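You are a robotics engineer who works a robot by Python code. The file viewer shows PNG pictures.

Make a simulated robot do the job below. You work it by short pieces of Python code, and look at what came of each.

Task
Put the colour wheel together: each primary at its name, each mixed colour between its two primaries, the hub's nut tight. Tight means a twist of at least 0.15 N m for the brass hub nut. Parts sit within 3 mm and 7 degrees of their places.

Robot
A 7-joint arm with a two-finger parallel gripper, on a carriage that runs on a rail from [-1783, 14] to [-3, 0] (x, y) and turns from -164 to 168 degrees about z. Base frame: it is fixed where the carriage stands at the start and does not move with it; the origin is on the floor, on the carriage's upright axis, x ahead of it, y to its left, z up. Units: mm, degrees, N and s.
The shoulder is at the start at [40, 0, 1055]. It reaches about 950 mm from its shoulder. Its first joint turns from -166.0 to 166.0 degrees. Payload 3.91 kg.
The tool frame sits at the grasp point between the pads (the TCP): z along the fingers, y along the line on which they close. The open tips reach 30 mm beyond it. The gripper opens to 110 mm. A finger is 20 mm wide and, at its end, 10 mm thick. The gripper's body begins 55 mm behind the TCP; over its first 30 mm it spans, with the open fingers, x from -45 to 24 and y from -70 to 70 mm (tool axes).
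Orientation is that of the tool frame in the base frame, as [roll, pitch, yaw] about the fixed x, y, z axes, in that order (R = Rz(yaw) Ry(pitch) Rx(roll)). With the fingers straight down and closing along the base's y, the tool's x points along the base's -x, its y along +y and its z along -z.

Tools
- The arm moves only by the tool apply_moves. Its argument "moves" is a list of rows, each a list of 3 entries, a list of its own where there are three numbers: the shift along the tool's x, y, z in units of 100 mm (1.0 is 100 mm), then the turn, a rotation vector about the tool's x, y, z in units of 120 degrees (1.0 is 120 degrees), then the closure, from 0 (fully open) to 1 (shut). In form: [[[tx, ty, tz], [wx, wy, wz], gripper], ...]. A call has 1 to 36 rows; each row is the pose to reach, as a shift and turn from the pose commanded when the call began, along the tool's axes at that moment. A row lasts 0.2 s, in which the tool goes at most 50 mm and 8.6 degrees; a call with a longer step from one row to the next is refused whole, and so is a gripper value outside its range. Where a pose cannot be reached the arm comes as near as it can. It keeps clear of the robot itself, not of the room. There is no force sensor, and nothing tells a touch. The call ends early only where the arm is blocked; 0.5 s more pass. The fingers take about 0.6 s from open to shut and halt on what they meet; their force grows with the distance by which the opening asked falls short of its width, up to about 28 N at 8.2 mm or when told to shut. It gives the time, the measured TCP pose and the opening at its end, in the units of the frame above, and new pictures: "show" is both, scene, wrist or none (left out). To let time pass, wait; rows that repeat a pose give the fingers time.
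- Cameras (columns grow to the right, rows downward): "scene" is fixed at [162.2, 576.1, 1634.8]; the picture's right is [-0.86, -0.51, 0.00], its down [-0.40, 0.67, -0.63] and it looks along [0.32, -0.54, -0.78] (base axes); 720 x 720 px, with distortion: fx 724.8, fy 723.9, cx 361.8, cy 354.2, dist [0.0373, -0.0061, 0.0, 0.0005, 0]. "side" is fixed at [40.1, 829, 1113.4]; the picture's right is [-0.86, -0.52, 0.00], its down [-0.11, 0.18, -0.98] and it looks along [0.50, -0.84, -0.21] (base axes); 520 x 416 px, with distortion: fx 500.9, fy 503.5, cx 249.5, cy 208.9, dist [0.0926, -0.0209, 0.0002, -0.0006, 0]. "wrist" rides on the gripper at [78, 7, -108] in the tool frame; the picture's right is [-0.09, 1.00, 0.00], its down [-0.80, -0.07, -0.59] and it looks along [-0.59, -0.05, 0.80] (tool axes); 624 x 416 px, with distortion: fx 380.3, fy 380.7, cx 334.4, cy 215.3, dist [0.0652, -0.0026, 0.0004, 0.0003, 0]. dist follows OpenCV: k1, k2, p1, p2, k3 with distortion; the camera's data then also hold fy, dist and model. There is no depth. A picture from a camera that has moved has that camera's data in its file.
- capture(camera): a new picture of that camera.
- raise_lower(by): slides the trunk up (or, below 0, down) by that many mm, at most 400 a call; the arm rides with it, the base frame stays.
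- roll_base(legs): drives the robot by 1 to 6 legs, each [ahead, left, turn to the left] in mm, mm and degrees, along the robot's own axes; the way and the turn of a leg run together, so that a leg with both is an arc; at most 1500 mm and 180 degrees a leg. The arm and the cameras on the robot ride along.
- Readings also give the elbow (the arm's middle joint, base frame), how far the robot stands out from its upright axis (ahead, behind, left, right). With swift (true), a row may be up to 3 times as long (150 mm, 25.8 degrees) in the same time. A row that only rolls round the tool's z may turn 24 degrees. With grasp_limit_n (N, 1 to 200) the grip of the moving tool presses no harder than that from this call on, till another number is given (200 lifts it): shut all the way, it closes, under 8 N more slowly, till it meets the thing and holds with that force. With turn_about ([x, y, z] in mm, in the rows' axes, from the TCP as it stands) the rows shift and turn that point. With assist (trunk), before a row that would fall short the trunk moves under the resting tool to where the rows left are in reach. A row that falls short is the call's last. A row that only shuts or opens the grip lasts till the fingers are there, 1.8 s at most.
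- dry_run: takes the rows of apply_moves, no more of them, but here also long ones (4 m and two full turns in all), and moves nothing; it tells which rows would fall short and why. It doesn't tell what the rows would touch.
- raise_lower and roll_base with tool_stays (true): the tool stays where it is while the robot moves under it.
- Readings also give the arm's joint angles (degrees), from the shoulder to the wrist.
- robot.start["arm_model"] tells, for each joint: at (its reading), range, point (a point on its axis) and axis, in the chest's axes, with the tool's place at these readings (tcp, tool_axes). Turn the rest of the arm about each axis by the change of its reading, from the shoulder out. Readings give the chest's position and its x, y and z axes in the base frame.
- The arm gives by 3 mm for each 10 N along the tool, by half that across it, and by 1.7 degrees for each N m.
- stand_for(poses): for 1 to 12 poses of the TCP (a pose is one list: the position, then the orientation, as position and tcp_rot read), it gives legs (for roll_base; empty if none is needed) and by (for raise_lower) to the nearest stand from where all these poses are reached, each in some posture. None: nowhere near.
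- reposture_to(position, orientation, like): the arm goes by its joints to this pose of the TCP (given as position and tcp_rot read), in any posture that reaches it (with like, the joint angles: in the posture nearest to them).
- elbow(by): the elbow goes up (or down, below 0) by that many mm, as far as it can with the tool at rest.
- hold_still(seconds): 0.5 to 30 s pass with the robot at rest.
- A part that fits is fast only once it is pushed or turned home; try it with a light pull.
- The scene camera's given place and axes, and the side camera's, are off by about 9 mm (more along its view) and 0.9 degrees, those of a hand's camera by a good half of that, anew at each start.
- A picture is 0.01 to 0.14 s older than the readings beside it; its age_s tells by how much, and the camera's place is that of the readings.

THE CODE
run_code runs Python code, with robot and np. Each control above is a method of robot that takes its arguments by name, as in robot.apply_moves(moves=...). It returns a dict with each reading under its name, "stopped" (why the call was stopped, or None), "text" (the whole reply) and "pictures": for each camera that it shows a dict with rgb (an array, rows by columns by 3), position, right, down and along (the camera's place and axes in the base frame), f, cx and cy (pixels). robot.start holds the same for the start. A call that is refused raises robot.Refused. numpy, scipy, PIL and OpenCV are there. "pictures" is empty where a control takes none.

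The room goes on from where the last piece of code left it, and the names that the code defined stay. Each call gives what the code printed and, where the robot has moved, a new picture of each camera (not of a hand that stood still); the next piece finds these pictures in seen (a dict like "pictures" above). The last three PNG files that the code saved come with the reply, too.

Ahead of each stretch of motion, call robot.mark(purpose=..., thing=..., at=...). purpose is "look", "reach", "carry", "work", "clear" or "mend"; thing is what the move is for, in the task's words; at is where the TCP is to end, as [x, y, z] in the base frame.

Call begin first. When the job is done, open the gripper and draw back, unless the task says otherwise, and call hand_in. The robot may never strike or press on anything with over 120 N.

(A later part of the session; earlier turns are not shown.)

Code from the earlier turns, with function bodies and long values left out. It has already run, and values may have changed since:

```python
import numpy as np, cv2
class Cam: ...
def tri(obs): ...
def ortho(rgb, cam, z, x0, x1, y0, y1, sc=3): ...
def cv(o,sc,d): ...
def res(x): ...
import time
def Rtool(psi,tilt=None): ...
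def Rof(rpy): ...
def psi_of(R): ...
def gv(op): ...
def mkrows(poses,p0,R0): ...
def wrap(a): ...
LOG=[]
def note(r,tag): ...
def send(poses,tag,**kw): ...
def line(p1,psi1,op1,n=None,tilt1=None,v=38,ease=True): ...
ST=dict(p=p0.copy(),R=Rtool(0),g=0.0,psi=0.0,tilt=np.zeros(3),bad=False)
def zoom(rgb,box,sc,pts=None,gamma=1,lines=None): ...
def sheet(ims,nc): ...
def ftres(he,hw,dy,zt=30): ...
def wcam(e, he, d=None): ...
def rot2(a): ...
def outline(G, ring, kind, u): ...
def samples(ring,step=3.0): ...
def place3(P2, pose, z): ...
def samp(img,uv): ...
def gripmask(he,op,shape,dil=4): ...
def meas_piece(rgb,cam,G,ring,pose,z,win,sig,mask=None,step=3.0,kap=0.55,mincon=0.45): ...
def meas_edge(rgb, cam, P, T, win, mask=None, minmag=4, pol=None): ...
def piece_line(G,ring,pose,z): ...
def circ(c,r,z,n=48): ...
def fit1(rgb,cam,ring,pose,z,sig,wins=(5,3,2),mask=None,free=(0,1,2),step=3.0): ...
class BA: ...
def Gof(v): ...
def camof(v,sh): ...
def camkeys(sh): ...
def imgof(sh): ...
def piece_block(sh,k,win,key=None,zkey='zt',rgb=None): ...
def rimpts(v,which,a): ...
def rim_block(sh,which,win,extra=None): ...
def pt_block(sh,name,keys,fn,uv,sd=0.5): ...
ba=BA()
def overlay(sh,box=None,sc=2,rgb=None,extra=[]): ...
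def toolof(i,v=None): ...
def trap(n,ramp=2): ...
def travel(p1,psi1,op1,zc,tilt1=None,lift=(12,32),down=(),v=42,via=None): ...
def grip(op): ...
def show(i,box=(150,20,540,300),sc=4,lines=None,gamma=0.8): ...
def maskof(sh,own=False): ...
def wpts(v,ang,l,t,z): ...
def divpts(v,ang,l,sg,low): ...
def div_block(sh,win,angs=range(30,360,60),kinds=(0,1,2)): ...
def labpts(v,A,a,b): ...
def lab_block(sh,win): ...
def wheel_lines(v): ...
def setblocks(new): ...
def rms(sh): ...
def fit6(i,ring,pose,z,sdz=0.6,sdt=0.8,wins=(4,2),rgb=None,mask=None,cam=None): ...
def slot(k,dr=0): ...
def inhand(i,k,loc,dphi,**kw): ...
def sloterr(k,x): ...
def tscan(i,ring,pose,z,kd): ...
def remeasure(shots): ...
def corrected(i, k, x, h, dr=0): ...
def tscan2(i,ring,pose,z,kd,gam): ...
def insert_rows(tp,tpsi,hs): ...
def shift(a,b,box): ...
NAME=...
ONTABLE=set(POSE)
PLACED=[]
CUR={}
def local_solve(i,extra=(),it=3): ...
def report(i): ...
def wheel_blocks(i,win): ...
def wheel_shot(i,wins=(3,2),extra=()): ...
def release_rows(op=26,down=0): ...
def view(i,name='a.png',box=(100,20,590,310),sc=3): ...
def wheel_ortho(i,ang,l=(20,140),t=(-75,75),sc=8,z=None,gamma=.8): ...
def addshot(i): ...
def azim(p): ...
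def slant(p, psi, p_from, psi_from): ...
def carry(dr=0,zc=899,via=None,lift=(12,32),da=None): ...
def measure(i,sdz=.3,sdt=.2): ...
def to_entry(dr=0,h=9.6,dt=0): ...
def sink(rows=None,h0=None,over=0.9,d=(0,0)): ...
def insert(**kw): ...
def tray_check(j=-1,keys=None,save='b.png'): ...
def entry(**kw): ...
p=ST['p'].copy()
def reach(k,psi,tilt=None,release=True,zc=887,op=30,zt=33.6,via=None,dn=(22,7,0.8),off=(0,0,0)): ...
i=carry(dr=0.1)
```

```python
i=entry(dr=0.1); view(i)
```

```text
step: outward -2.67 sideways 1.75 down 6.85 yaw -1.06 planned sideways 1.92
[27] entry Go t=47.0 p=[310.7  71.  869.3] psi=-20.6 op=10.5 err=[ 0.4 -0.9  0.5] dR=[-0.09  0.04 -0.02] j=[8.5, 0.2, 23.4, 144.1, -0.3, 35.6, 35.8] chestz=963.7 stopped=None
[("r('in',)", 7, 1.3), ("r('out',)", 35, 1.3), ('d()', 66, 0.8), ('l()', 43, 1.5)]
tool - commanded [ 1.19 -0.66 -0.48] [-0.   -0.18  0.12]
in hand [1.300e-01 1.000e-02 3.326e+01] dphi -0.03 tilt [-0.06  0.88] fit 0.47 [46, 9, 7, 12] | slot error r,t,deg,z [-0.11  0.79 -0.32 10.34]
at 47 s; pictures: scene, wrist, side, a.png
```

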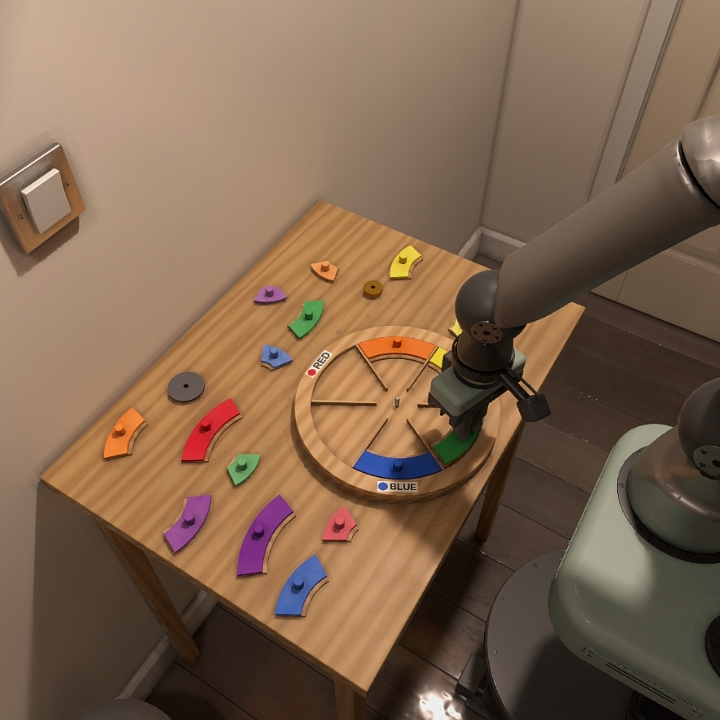

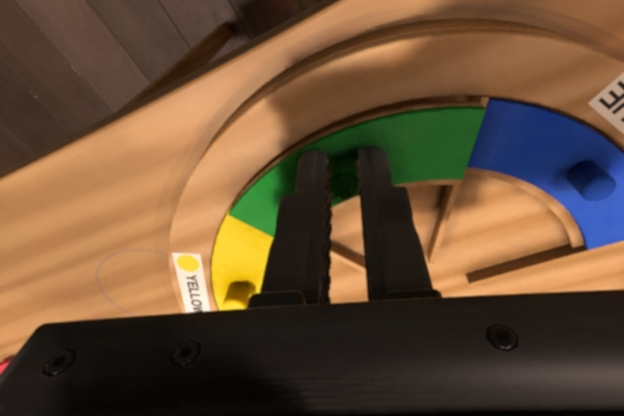

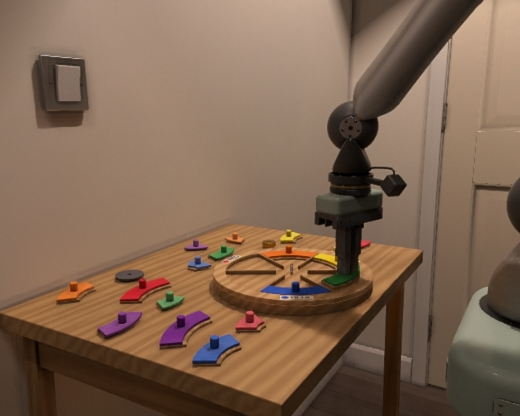

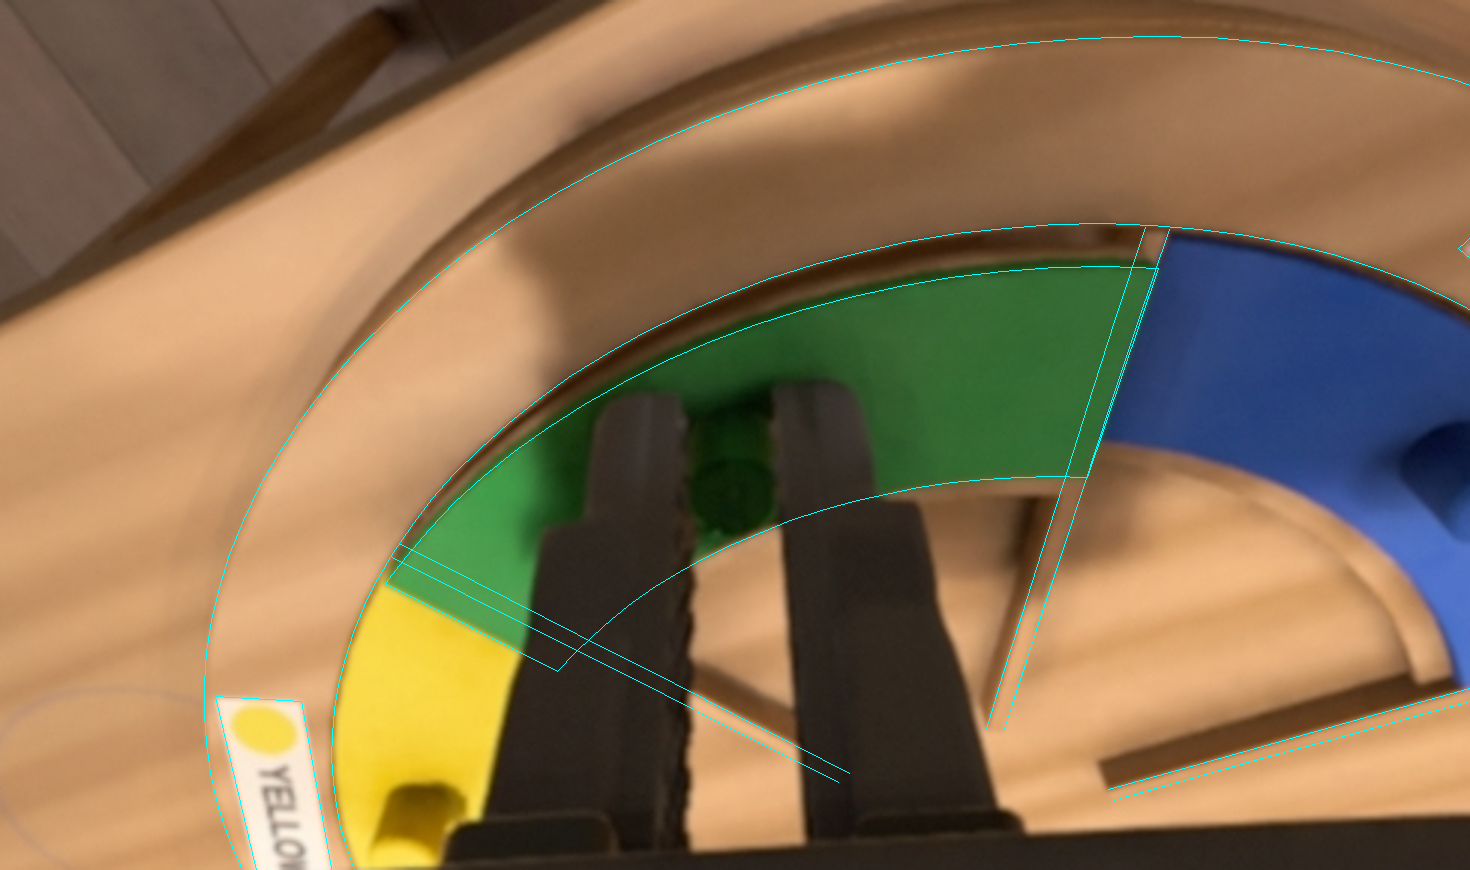

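```python
def finish(dr=0,dt=0,gain=1.0,over=0.9):
    k=CUR['k']; i=CUR['i']; x=CUR['x']; h=sloterr(k,x)[3]; hn=min(h,9.4)
    tp,tpsi=corrected(i,k,x,hn,dr); a=np.radians(slot(k)[2]); tp=tp+dt*np.array([-np.sin(a),np.cos(a),0])
    d=tp-ST['p']; d[:2]*=gain; print('last correction',d.round(2),round(tpsi-ST['psi'],2)); ST['psi']=tpsi
    return sink([(ST['p']+d,Rtool(tpsi,ST['tilt']),1.0)],hn,over)
i=finish(dr=0.1); show(i,(150,20,540,260),4).save('a.png')
```

```text
last correction [-0.2   0.79 -0.94] 0.32
[28] in Go t=48.2 p=[309.9  73.6 857.7] psi=-20.0 op=10.5 err=[-0.2  0.9 -0.5] dR=[ 0.12 -0.26  0.26] j=[8.1, 1.9, 23.6, 144.8, -1.5, 33.3, 36.7] chestz=963.7 stopped=None
[("r('in',)", 7, 1.2), ("r('out',)", 36, 1.5), ('d()', 72, 1.1), ('l()', 30, 1.4)]
tool - commanded [ 0.86 -0.14 -0.35] [ 0.03 -0.28  0.32]
in hand [-0.37  0.05 33.4 ] dphi -0.3 tilt [-0.1   0.23] fit 0.23 [48, 9, 7, 12] | slot error r,t,deg,z [-0.1  -0.4  -0.07 -0.31]
at 48 s; pictures: scene, wrist, side, a.png
```

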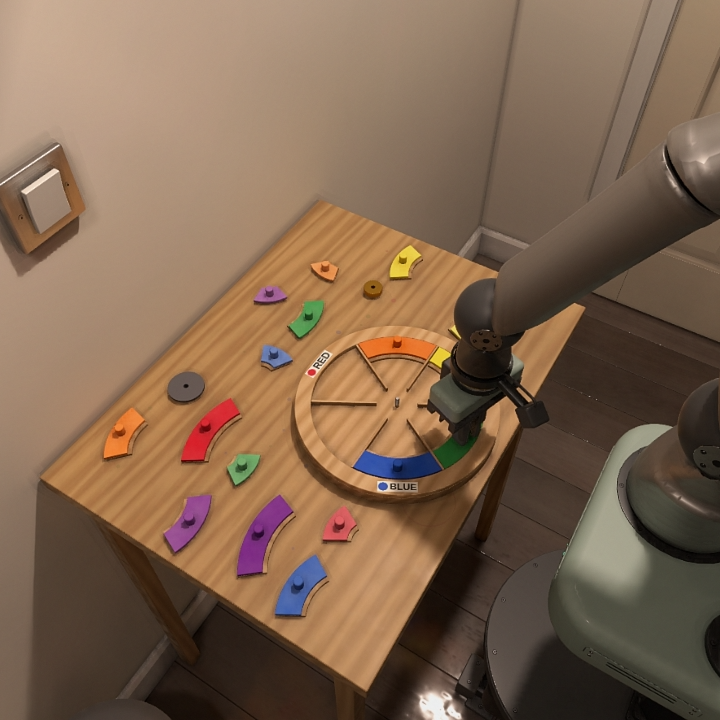

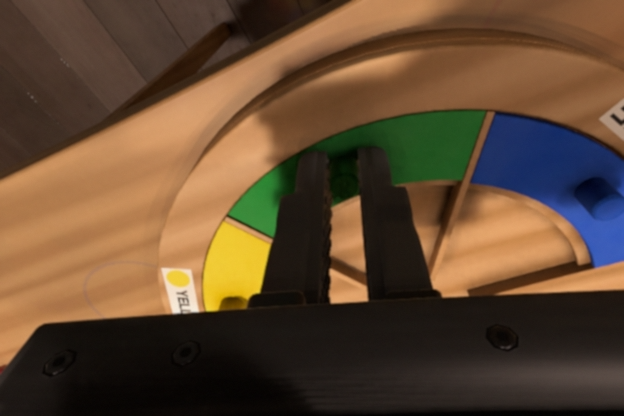

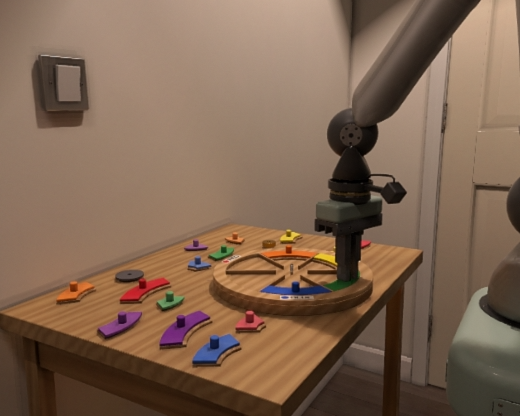

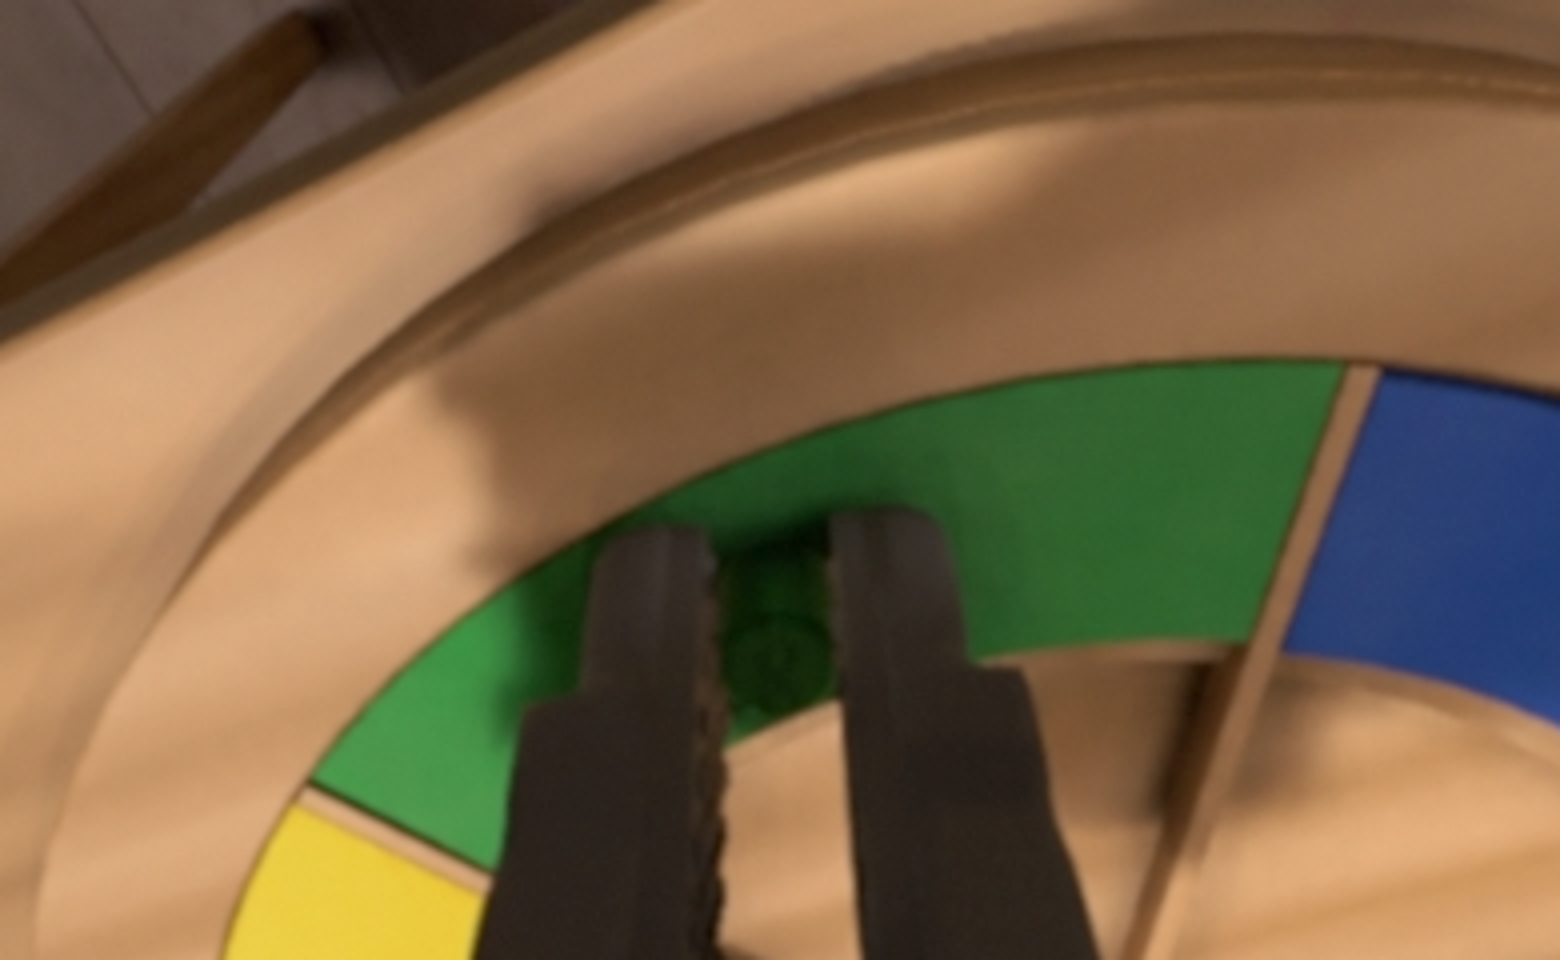

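```python
def grasp_ok():
    l=CUR['loc']; assert abs(l[0])<3 and abs(l[1])<3.5 and 30.5<l[2]<35.5, l
def hover_ok():
    e=sloterr(CUR['k'],CUR['x']); assert np.hypot(e[0],e[1])<5.5 and abs(e[2])<3 and 14<e[3]<20, e
i=reach('Po',2); grasp_ok(); view(i,'a.png')
i=carry(dr=0.1); hover_ok()
i=entry(dr=0.1); view(i,'b.png')
```

```text
[29] grasp Po t=52.0 p=[466.  312.7 839.4] psi=1.9 op=29.7 err=[-0.7 -0.2 -1.1] dR=[-0.01  0.3  -0.1 ] j=[-15.2, 36.3, 28.3, 99.6, -21.2, 49.7, 50.8] chestz=964.0 stopped=None
[("p('Gi',)", 10, 0.7), ("p('Po',)", 50, 0.9), ("p('Pm',)", 8, 0.4), ("r('out',)", 18, 0.4)]
tool - commanded [ 0.78 -1.6  -1.55] [ 0.02  0.26 -0.11]
knob in tool [ 0.64  1.75 32.05] phi 9.1
[30] hover Po t=55.2 p=[466.  159.8 872.8] psi=52.2 op=11.0 err=[ 1.  -1.5 -1.2] dR=[ 0.08 -0.06  0.24] j=[13.2, 26.5, 41.5, 113.8, -23.4, 48.1, -10.9] chestz=966.0 stopped=None
[("p('Ro',)", 16, 1.1), ("p('Bm',)", 7, 1.1), ("p('Ri',)", 24, 0.8), ("p('Bi',)", 22, 1.5), ("r('in',)", 13, 1.5), ("r('out',)", 31, 1.2), ('d()', 52, 1.6), ('l()', 41, 1.6)]
tool - commanded [-0.55 -0.67 -0.72] [ 0.13 -0.12  0.07]
in hand [ 0.71 -0.07 32.03] dphi 0.24 tilt [ 0.03 -0.11] fit 0.45 [25, 37, 12, 12] | slot error r,t,deg,z [ 1.32  0.32 -0.16 16.5 ]
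step: outward -0.75 sideways -1.01 down 6.90 yaw 0.16 planned sideways -1.92
[31] entry Po t=55.9 p=[463.6 160.  866.5] psi=52.1 op=11.0 err=[-1.  -0.1 -0.6] dR=[-0.   -0.   -0.02] j=[12.7, 27.2, 40.9, 114.1, -24.0, 47.3, -10.4] chestz=966.0 stopped=None
[("p('Ro',)", 10, 0.9), ("p('Ri',)", 22, 0.7), ("p('Bi',)", 20, 1.0), ("r('in',)", 13, 1.6), ("r('out',)", 31, 0.9), ('d()', 62, 1.3), ('l()', 37, 2.1)]
tool - commanded [-0.52  0.33 -0.63] [ 0.15 -0.08 -0.04]
in hand [ 0.67 -0.05 32.02] dphi 0.0 tilt [-0.01 -0.17] fit 0.41 [25, 37, 12, 12] | slot error r,t,deg,z [ 1.02  0.52 -0.11  9.7 ]
at 56 s; pictures: scene, wrist, side, a.png, b.png
```

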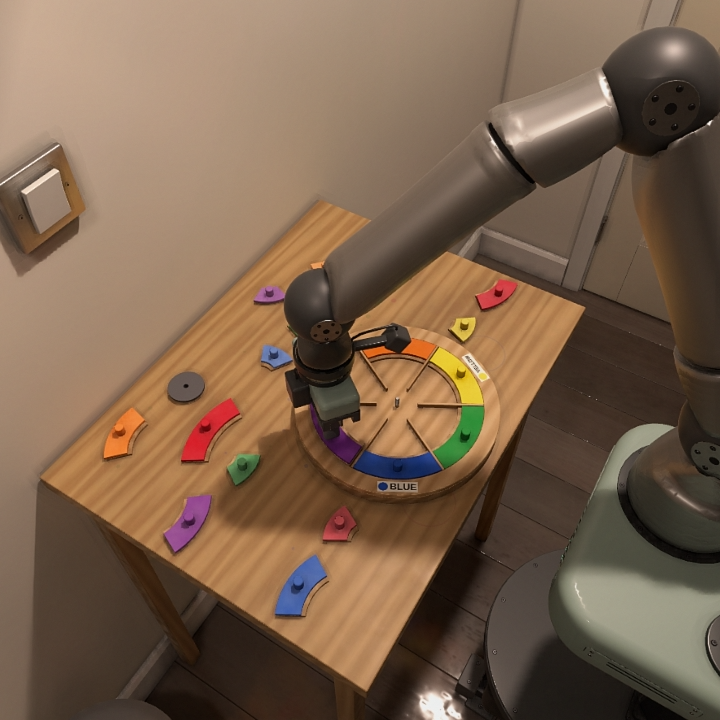

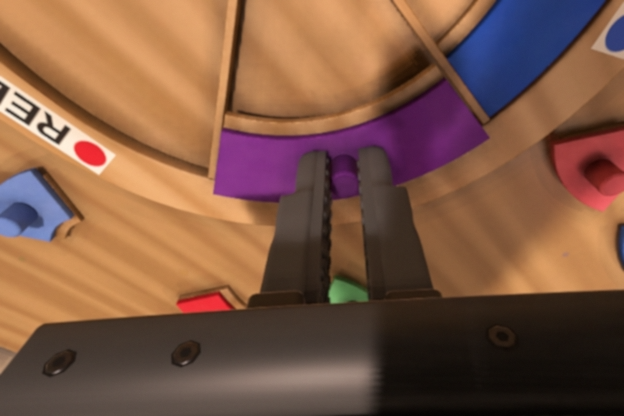

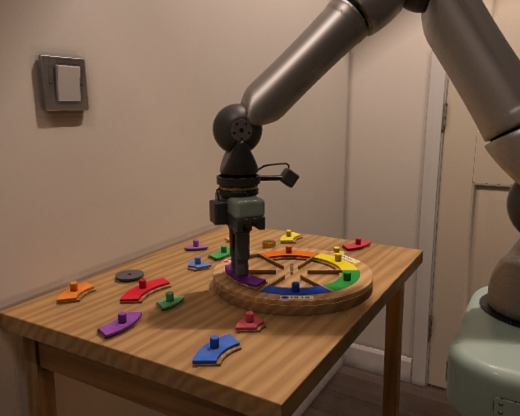

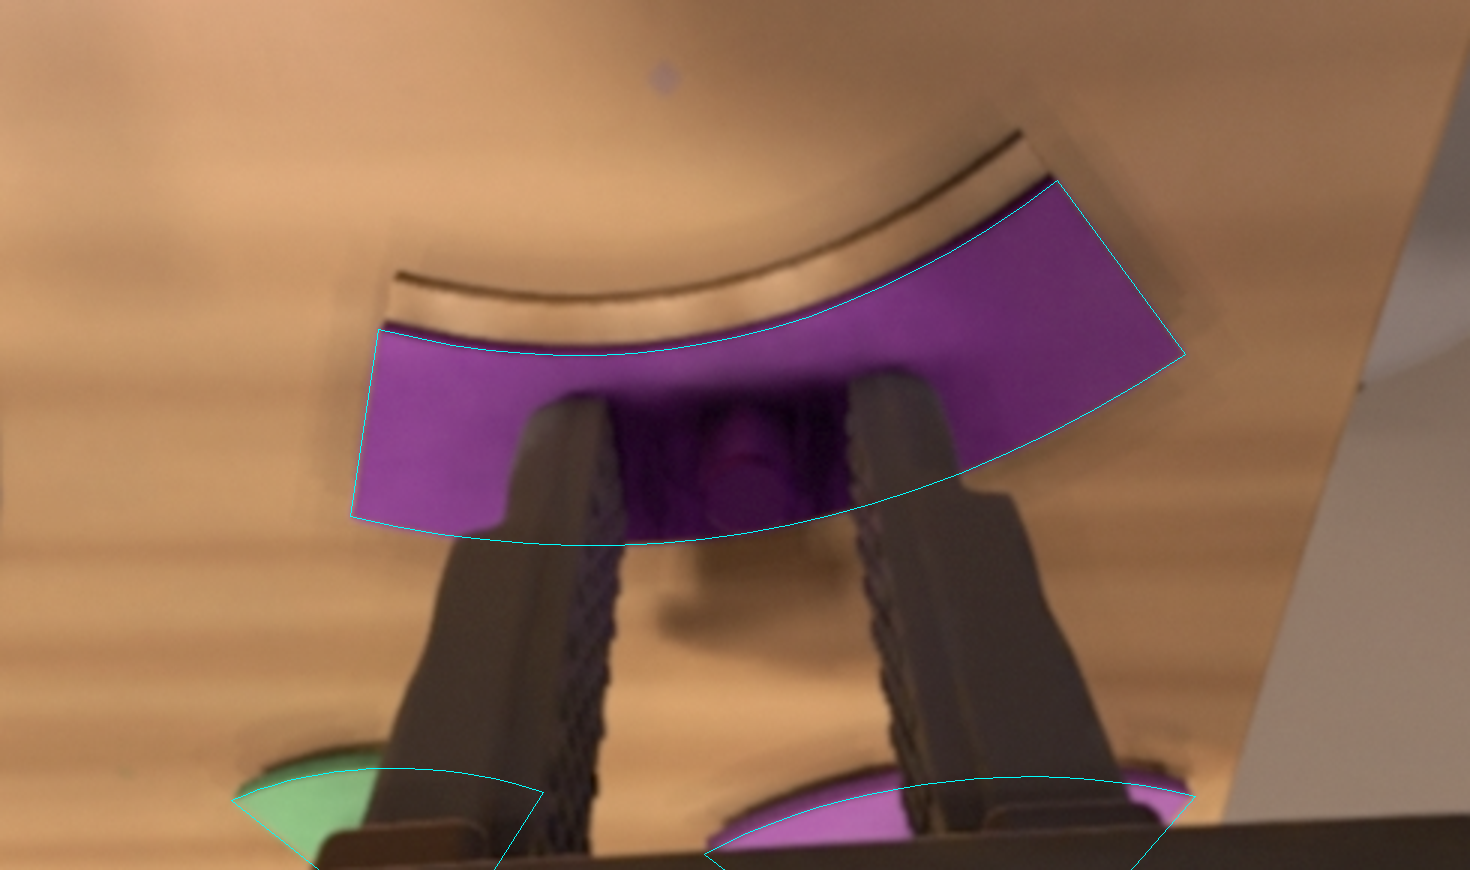

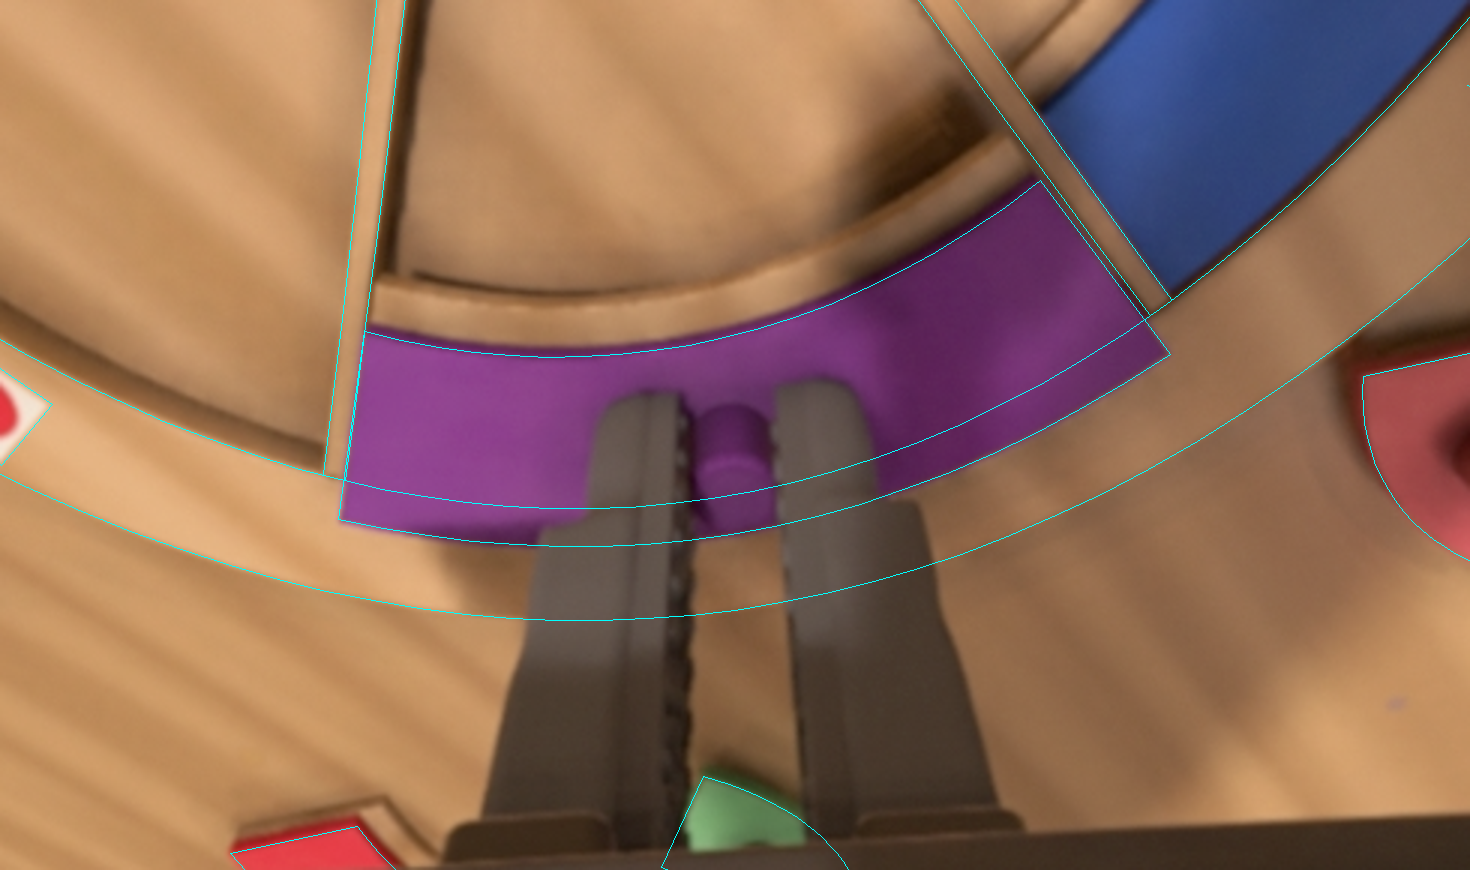

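```python
def trim(dr=0,tol=0.55,nmax=2):
    k=CUR['k']
    for _ in range(nmax):
        i=CUR['i']; x=CUR['x']; e=sloterr(k,x)
        if np.hypot(e[0]-dr,e[1])<=tol and abs(e[2])<(0.5 if k[1]=='o' else 0.9): return True
        tp,tpsi=corrected(i,k,x,min(e[3],9.5),dr); d=tp-ST['p']; print('trim',d.round(2)); ST['psi']=tpsi; R=Rtool(tpsi,ST['tilt'])
        send([(ST['p']+0.95*d,R,1.0),(tp,R,1.0)],'trim '+k); i=len(LOG)-1; addshot(i); measure(i)
    e=sloterr(k,CUR['x']); return np.hypot(e[0]-dr,e[1])<=tol+0.1
if trim(0.1): i=finish(dr=0.1,gain=0.7); show(i,(150,20,540,260),4).save('a.png')
```

```text
trim [-0.02 -1.05 -0.2 ]
[32] trim Po t=56.4 p=[463.3 160.3 865.6] psi=52.1 op=11.0 err=[-1.3  1.3 -1.3] dR=[-0.   -0.   -0.13] j=[12.9, 27.0, 40.9, 114.3, -23.9, 47.1, -10.5] chestz=966.0 stopped=None
[("p('Ro',)", 10, 1.0), ("p('Ri',)", 22, 0.7), ("p('Bi',)", 20, 0.8), ("r('in',)", 13, 1.7), ("r('out',)", 31, 0.8), ('d()', 53, 1.5), ('l()', 38, 2.2)]
tool - commanded [-0.99 -0.05 -0.96] [ 0.13 -0.11 -0.13]
in hand [ 0.63 -0.09 32.06] dphi 0.01 tilt [ 0.01 -0.17] fit 0.42 [25, 37, 12, 12] | slot error r,t,deg,z [-0.45  0.16 -0.08  9.13]
trim [ 0.41  0.39 -0.  ]
[33] trim Po t=56.9 p=[464.  159.1 865.9] psi=52.1 op=11.0 err=[-1.  -0.3 -1. ] dR=[-0.   -0.   -0.21] j=[12.8, 27.1, 40.9, 114.1, -24.0, 47.2, -10.5] chestz=966.0 stopped=None
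[("p('Ro',)", 10, 1.0), ("p('Ri',)", 22, 0.7), ("p('Bi',)", 20, 1.0), ("r('in',)", 13, 1.7), ("r('out',)", 31, 0.9), ('d()', 53, 1.4), ('l()', 38, 2.1)]
tool - commanded [-0.98 -0.12 -0.77] [ 0.15 -0.12 -0.22]
in hand [ 0.67 -0.07 32.01] dphi 0.02 tilt [ 0.   -0.19] fit 0.4 [25, 37, 12, 12] | slot error r,t,deg,z [ 0.03 -0.02 -0.09  9.37]
last correction [0.01 0.05 0.  ] 0.09
[34] in Po t=58.3 p=[465.5 159.3 858.7] psi=52.1 op=11.0 err=[ 0.5 -0.1  1.5] dR=[-0.08  0.06 -0.3 ] j=[12.2, 28.0, 40.1, 114.5, -24.8, 46.2, -9.9] chestz=966.0 stopped=None
[("p('Ri',)", 19, 1.0), ("p('Bi',)", 18, 0.8), ("r('in',)", 13, 1.6), ("r('out',)", 30, 0.7), ('d()', 57, 1.4), ('l()', 29, 2.5)]
tool - commanded [-0.49 -0.38  0.14] [-0.01 -0.   -0.33]
in hand [ 0.57  0.   32.05] dphi -0.19 tilt [-0.13 -0.67] fit 0.33 [25, 37, 12, 12] | slot error r,t,deg,z [ 0.1  -0.49 -0.31  0.57]
at 58 s; pictures: scene, wrist, side, a.png
```

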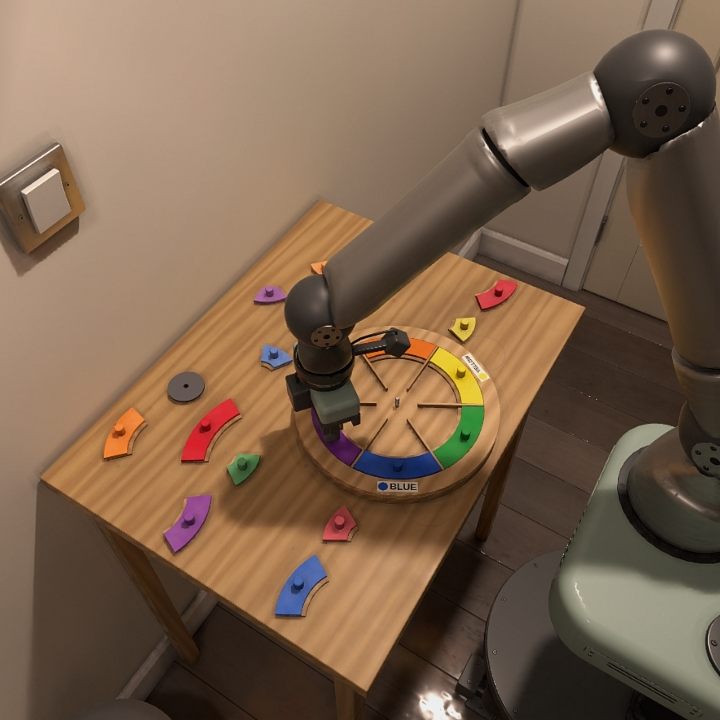

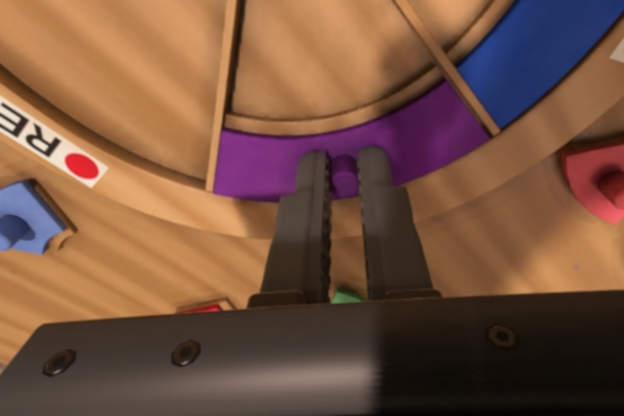

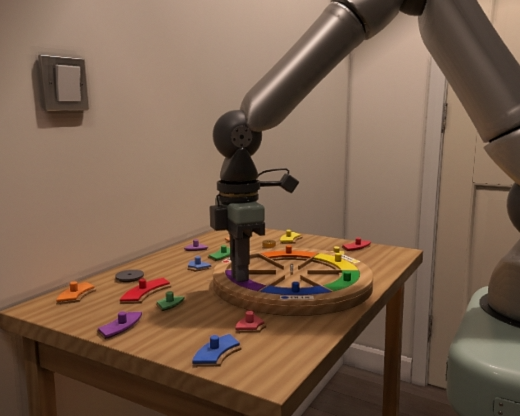

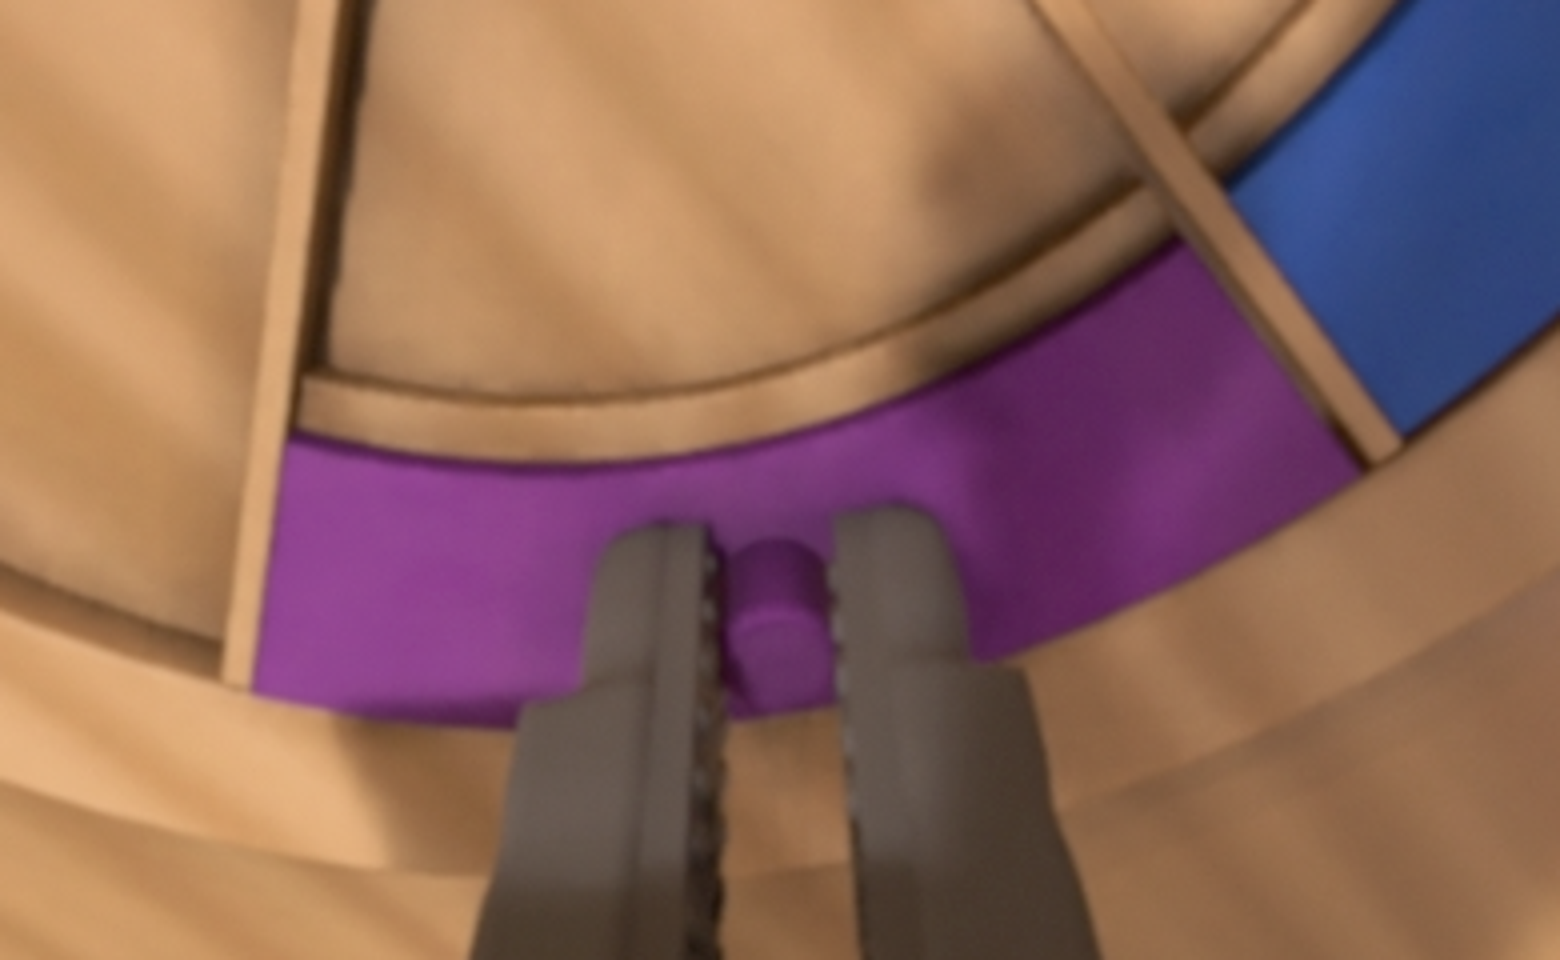

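```python
t0=time.time(); ba.solve(3); print('solve s',time.time()-t0)
for k in ['he','zt','geoo','geom','geoi','wheel','rim','div','lab']: print(k,ba.v[k].round(2))
rms(33)
def carry(dr=0,zc=899,via=None,lift=(12,32),da=None,h=11.0):
    k=CUR['k']; s_=slot(k,dr); da=wrap(s_[2]-ba.v[k][2]) if da is None else da
    psi=ST['psi']+da; tilt=np.r_[rot2(da)@ST['tilt'][:2],0]; R=Rtool(psi,tilt)
    loc=CUR['loc']*[1,0,1]; CUR['loc']=loc
    ent=np.r_[s_[:2],ba.v['rim'][2]+h]-R@loc+[0.2,0,0.7]
    ONTABLE.discard(k)
    robot.mark(purpose='carry',thing=NAME[k],at=list(map(float,ent-[0,0,h])))
    zc=max(zc,ent[2]+28)
    ps=grip(0)+travel(ent,psi,0,zc,tilt,lift=lift,via=via,down=(21,10,3.5,0.4))
    d=robot.dry_run(moves=mkrows(ps[-36:],ST['p'],ST['R']))['text']
    if 'every row' not in d: print('DRY',d); raise SystemExit
    send(ps,'mouth '+k); i=len(LOG)-1; addshot(i); return measure(i)
def hover_ok():
    e=sloterr(CUR['k'],CUR['x']); assert np.hypot(e[0],e[1])<4 and abs(e[2])<3 and 8.6<e[3]<14, e
i=reach('Ro',12); grasp_ok(); view(i,'a.png')
i=carry(dr=0.1); view(i,'b.png')
```

```text
cost 594.5 last step 0.055
solve s 5.518597841262817
he [-2.33 -3.35  6.68 -0.49 -0.53  0.11]
zt [806.97]
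geoo [ 86.55 115.7    2.41  30.09 101.43]
geom [56.44 86.02  2.03 30.02 71.27]
geoi [26.04 55.37  1.71 29.88 40.79]
wheel [ 4.1261e+02  7.1510e+01 -3.9000e-01]
rim [116.3  137.57 824.82 816.82]
div [ 1.41 -0.08]
lab [126.49   7.11  25.06]
[("p('Ro',)", 10, 0.4), ("p('Ri',)", 22, 0.5), ("p('Bi',)", 20, 0.5), ("r('in',)", 13, 1.4), ("r('out',)", 31, 0.9), ('d()', 53, 1.0), ('l()', 38, 0.7)]
[35] grasp Ro t=61.3 p=[616.1 228.3 839.3] psi=12.2 op=29.9 err=[ 0.1  0.1 -1.3] dR=[0.1  0.02 0.2 ] j=[-5.5, 48.0, 26.9, 77.2, -22.7, 60.1, 23.8] chestz=965.5 stopped=None
[("p('Ro',)", 51, 0.6)]
tool - commanded [ 0.25 -0.03 -1.03] [0.14 0.03 0.27]
knob in tool [ 1.900e-01 -2.000e-02  3.257e+01] phi 3.09
[36] mouth Ro t=64.4 p=[513.8  71.1 868.3] psi=8.8 op=11.0 err=[-0.7  0.2 -0.8] dR=[0.1  0.02 0.27] j=[14.6, 27.2, 28.8, 109.0, -17.2, 48.0, 14.3] chestz=964.2 stopped=None
[("p('Gm',)", 38, 0.5), ("p('Oi',)", 11, 3.1), ("r('in',)", 26, 2.1), ("r('out',)", 40, 0.6), ('d()', 51, 0.9)]
tool - commanded [-0.37 -0.41 -0.81] [ 0.02 -0.18  0.32]
in hand [ 0.45 -0.08 32.13] dphi 0.13 tilt [0.01 0.05] fit 0.24 [25, 37, 12, 12] | slot error r,t,deg,z [-0.2  -0.51  0.18 11.32]
at 64 s; pictures: scene, wrist, side, a.png, b.png
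```

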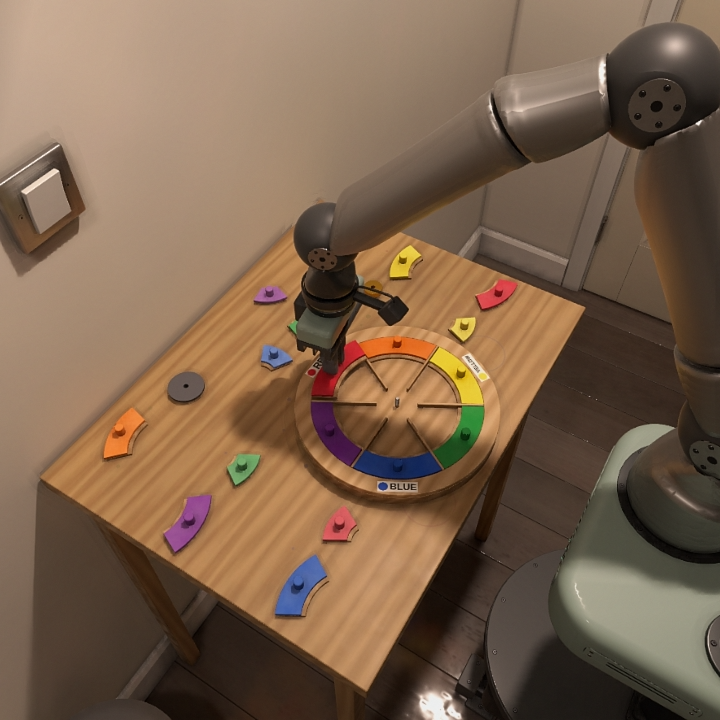

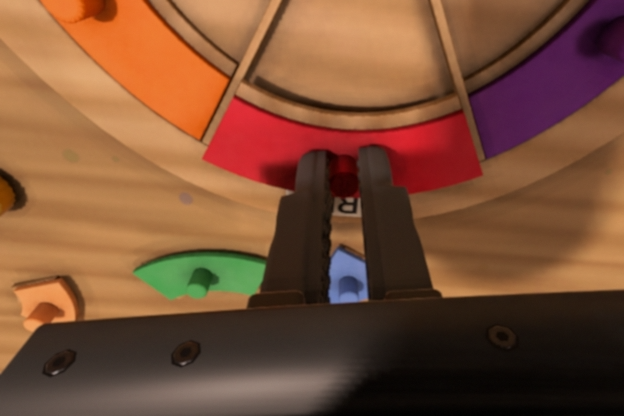

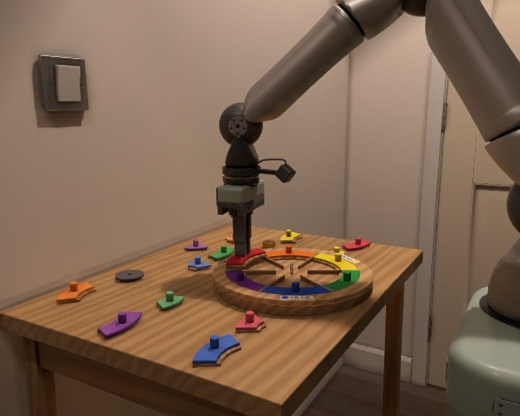

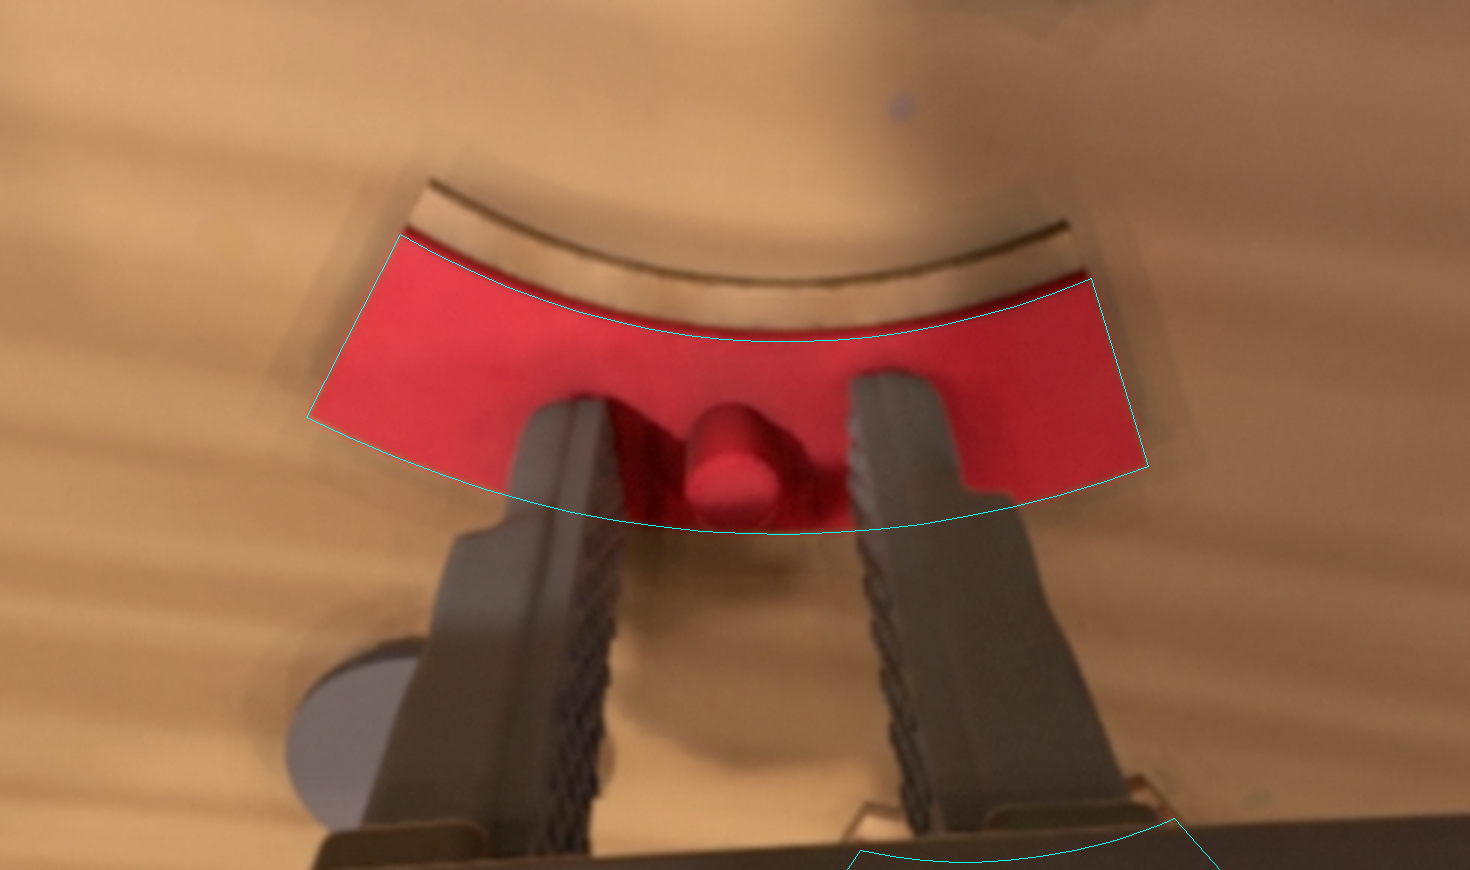

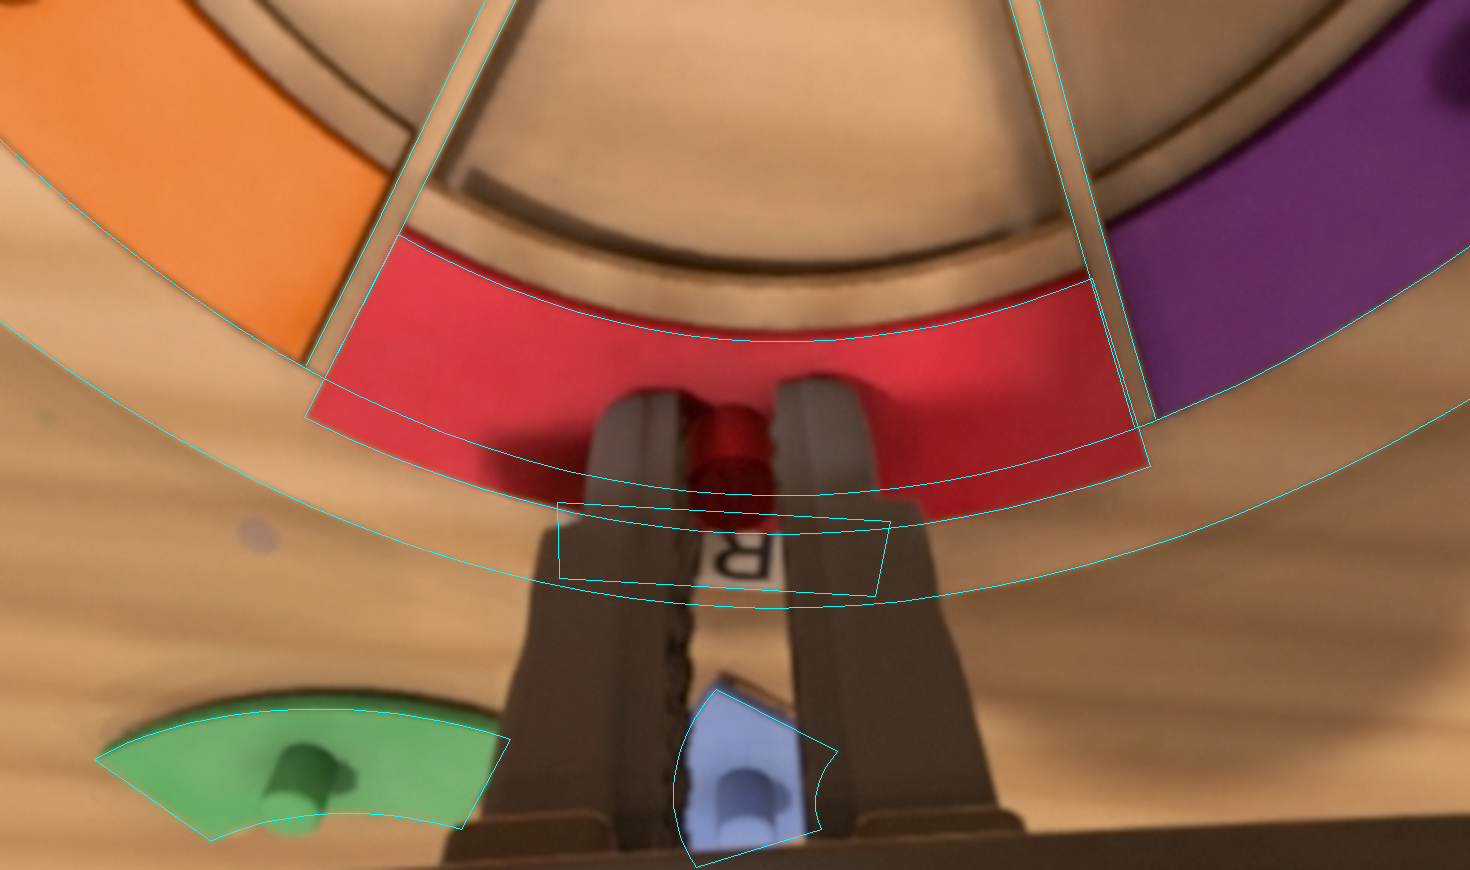

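```python
i=finish(dr=-0.15,gain=1.0); show(i,(150,20,540,260),4).save('a.png')
```

```text
last correction [ 0.06  0.51 -1.92] -0.18
[37] in Ro t=65.5 p=[514.6  70.7 858.5] psi=8.5 op=11.0 err=[ 0.  -0.7  1. ] dR=[-0.08 -0.11  0.15] j=[13.9, 28.1, 28.1, 109.5, -17.8, 46.6, 15.3] chestz=964.3 stopped=None
[("p('Gm',)", 29, 0.5), ("p('Oi',)", 7, 3.4), ("r('in',)", 25, 2.1), ("r('out',)", 37, 0.6), ('d()', 60, 0.7)]
tool - commanded [-0.57 -0.13  0.09] [-0.06 -0.28  0.03]
in hand [ 8.700e-01 -2.000e-02  3.176e+01] dphi 0.06 tilt [0.04 1.12] fit 0.13 [25, 37, 12, 12] | slot error r,t,deg,z [-0.73  0.22 -0.35  0.98]
at 66 s; pictures: scene, wrist, side, a.png
```

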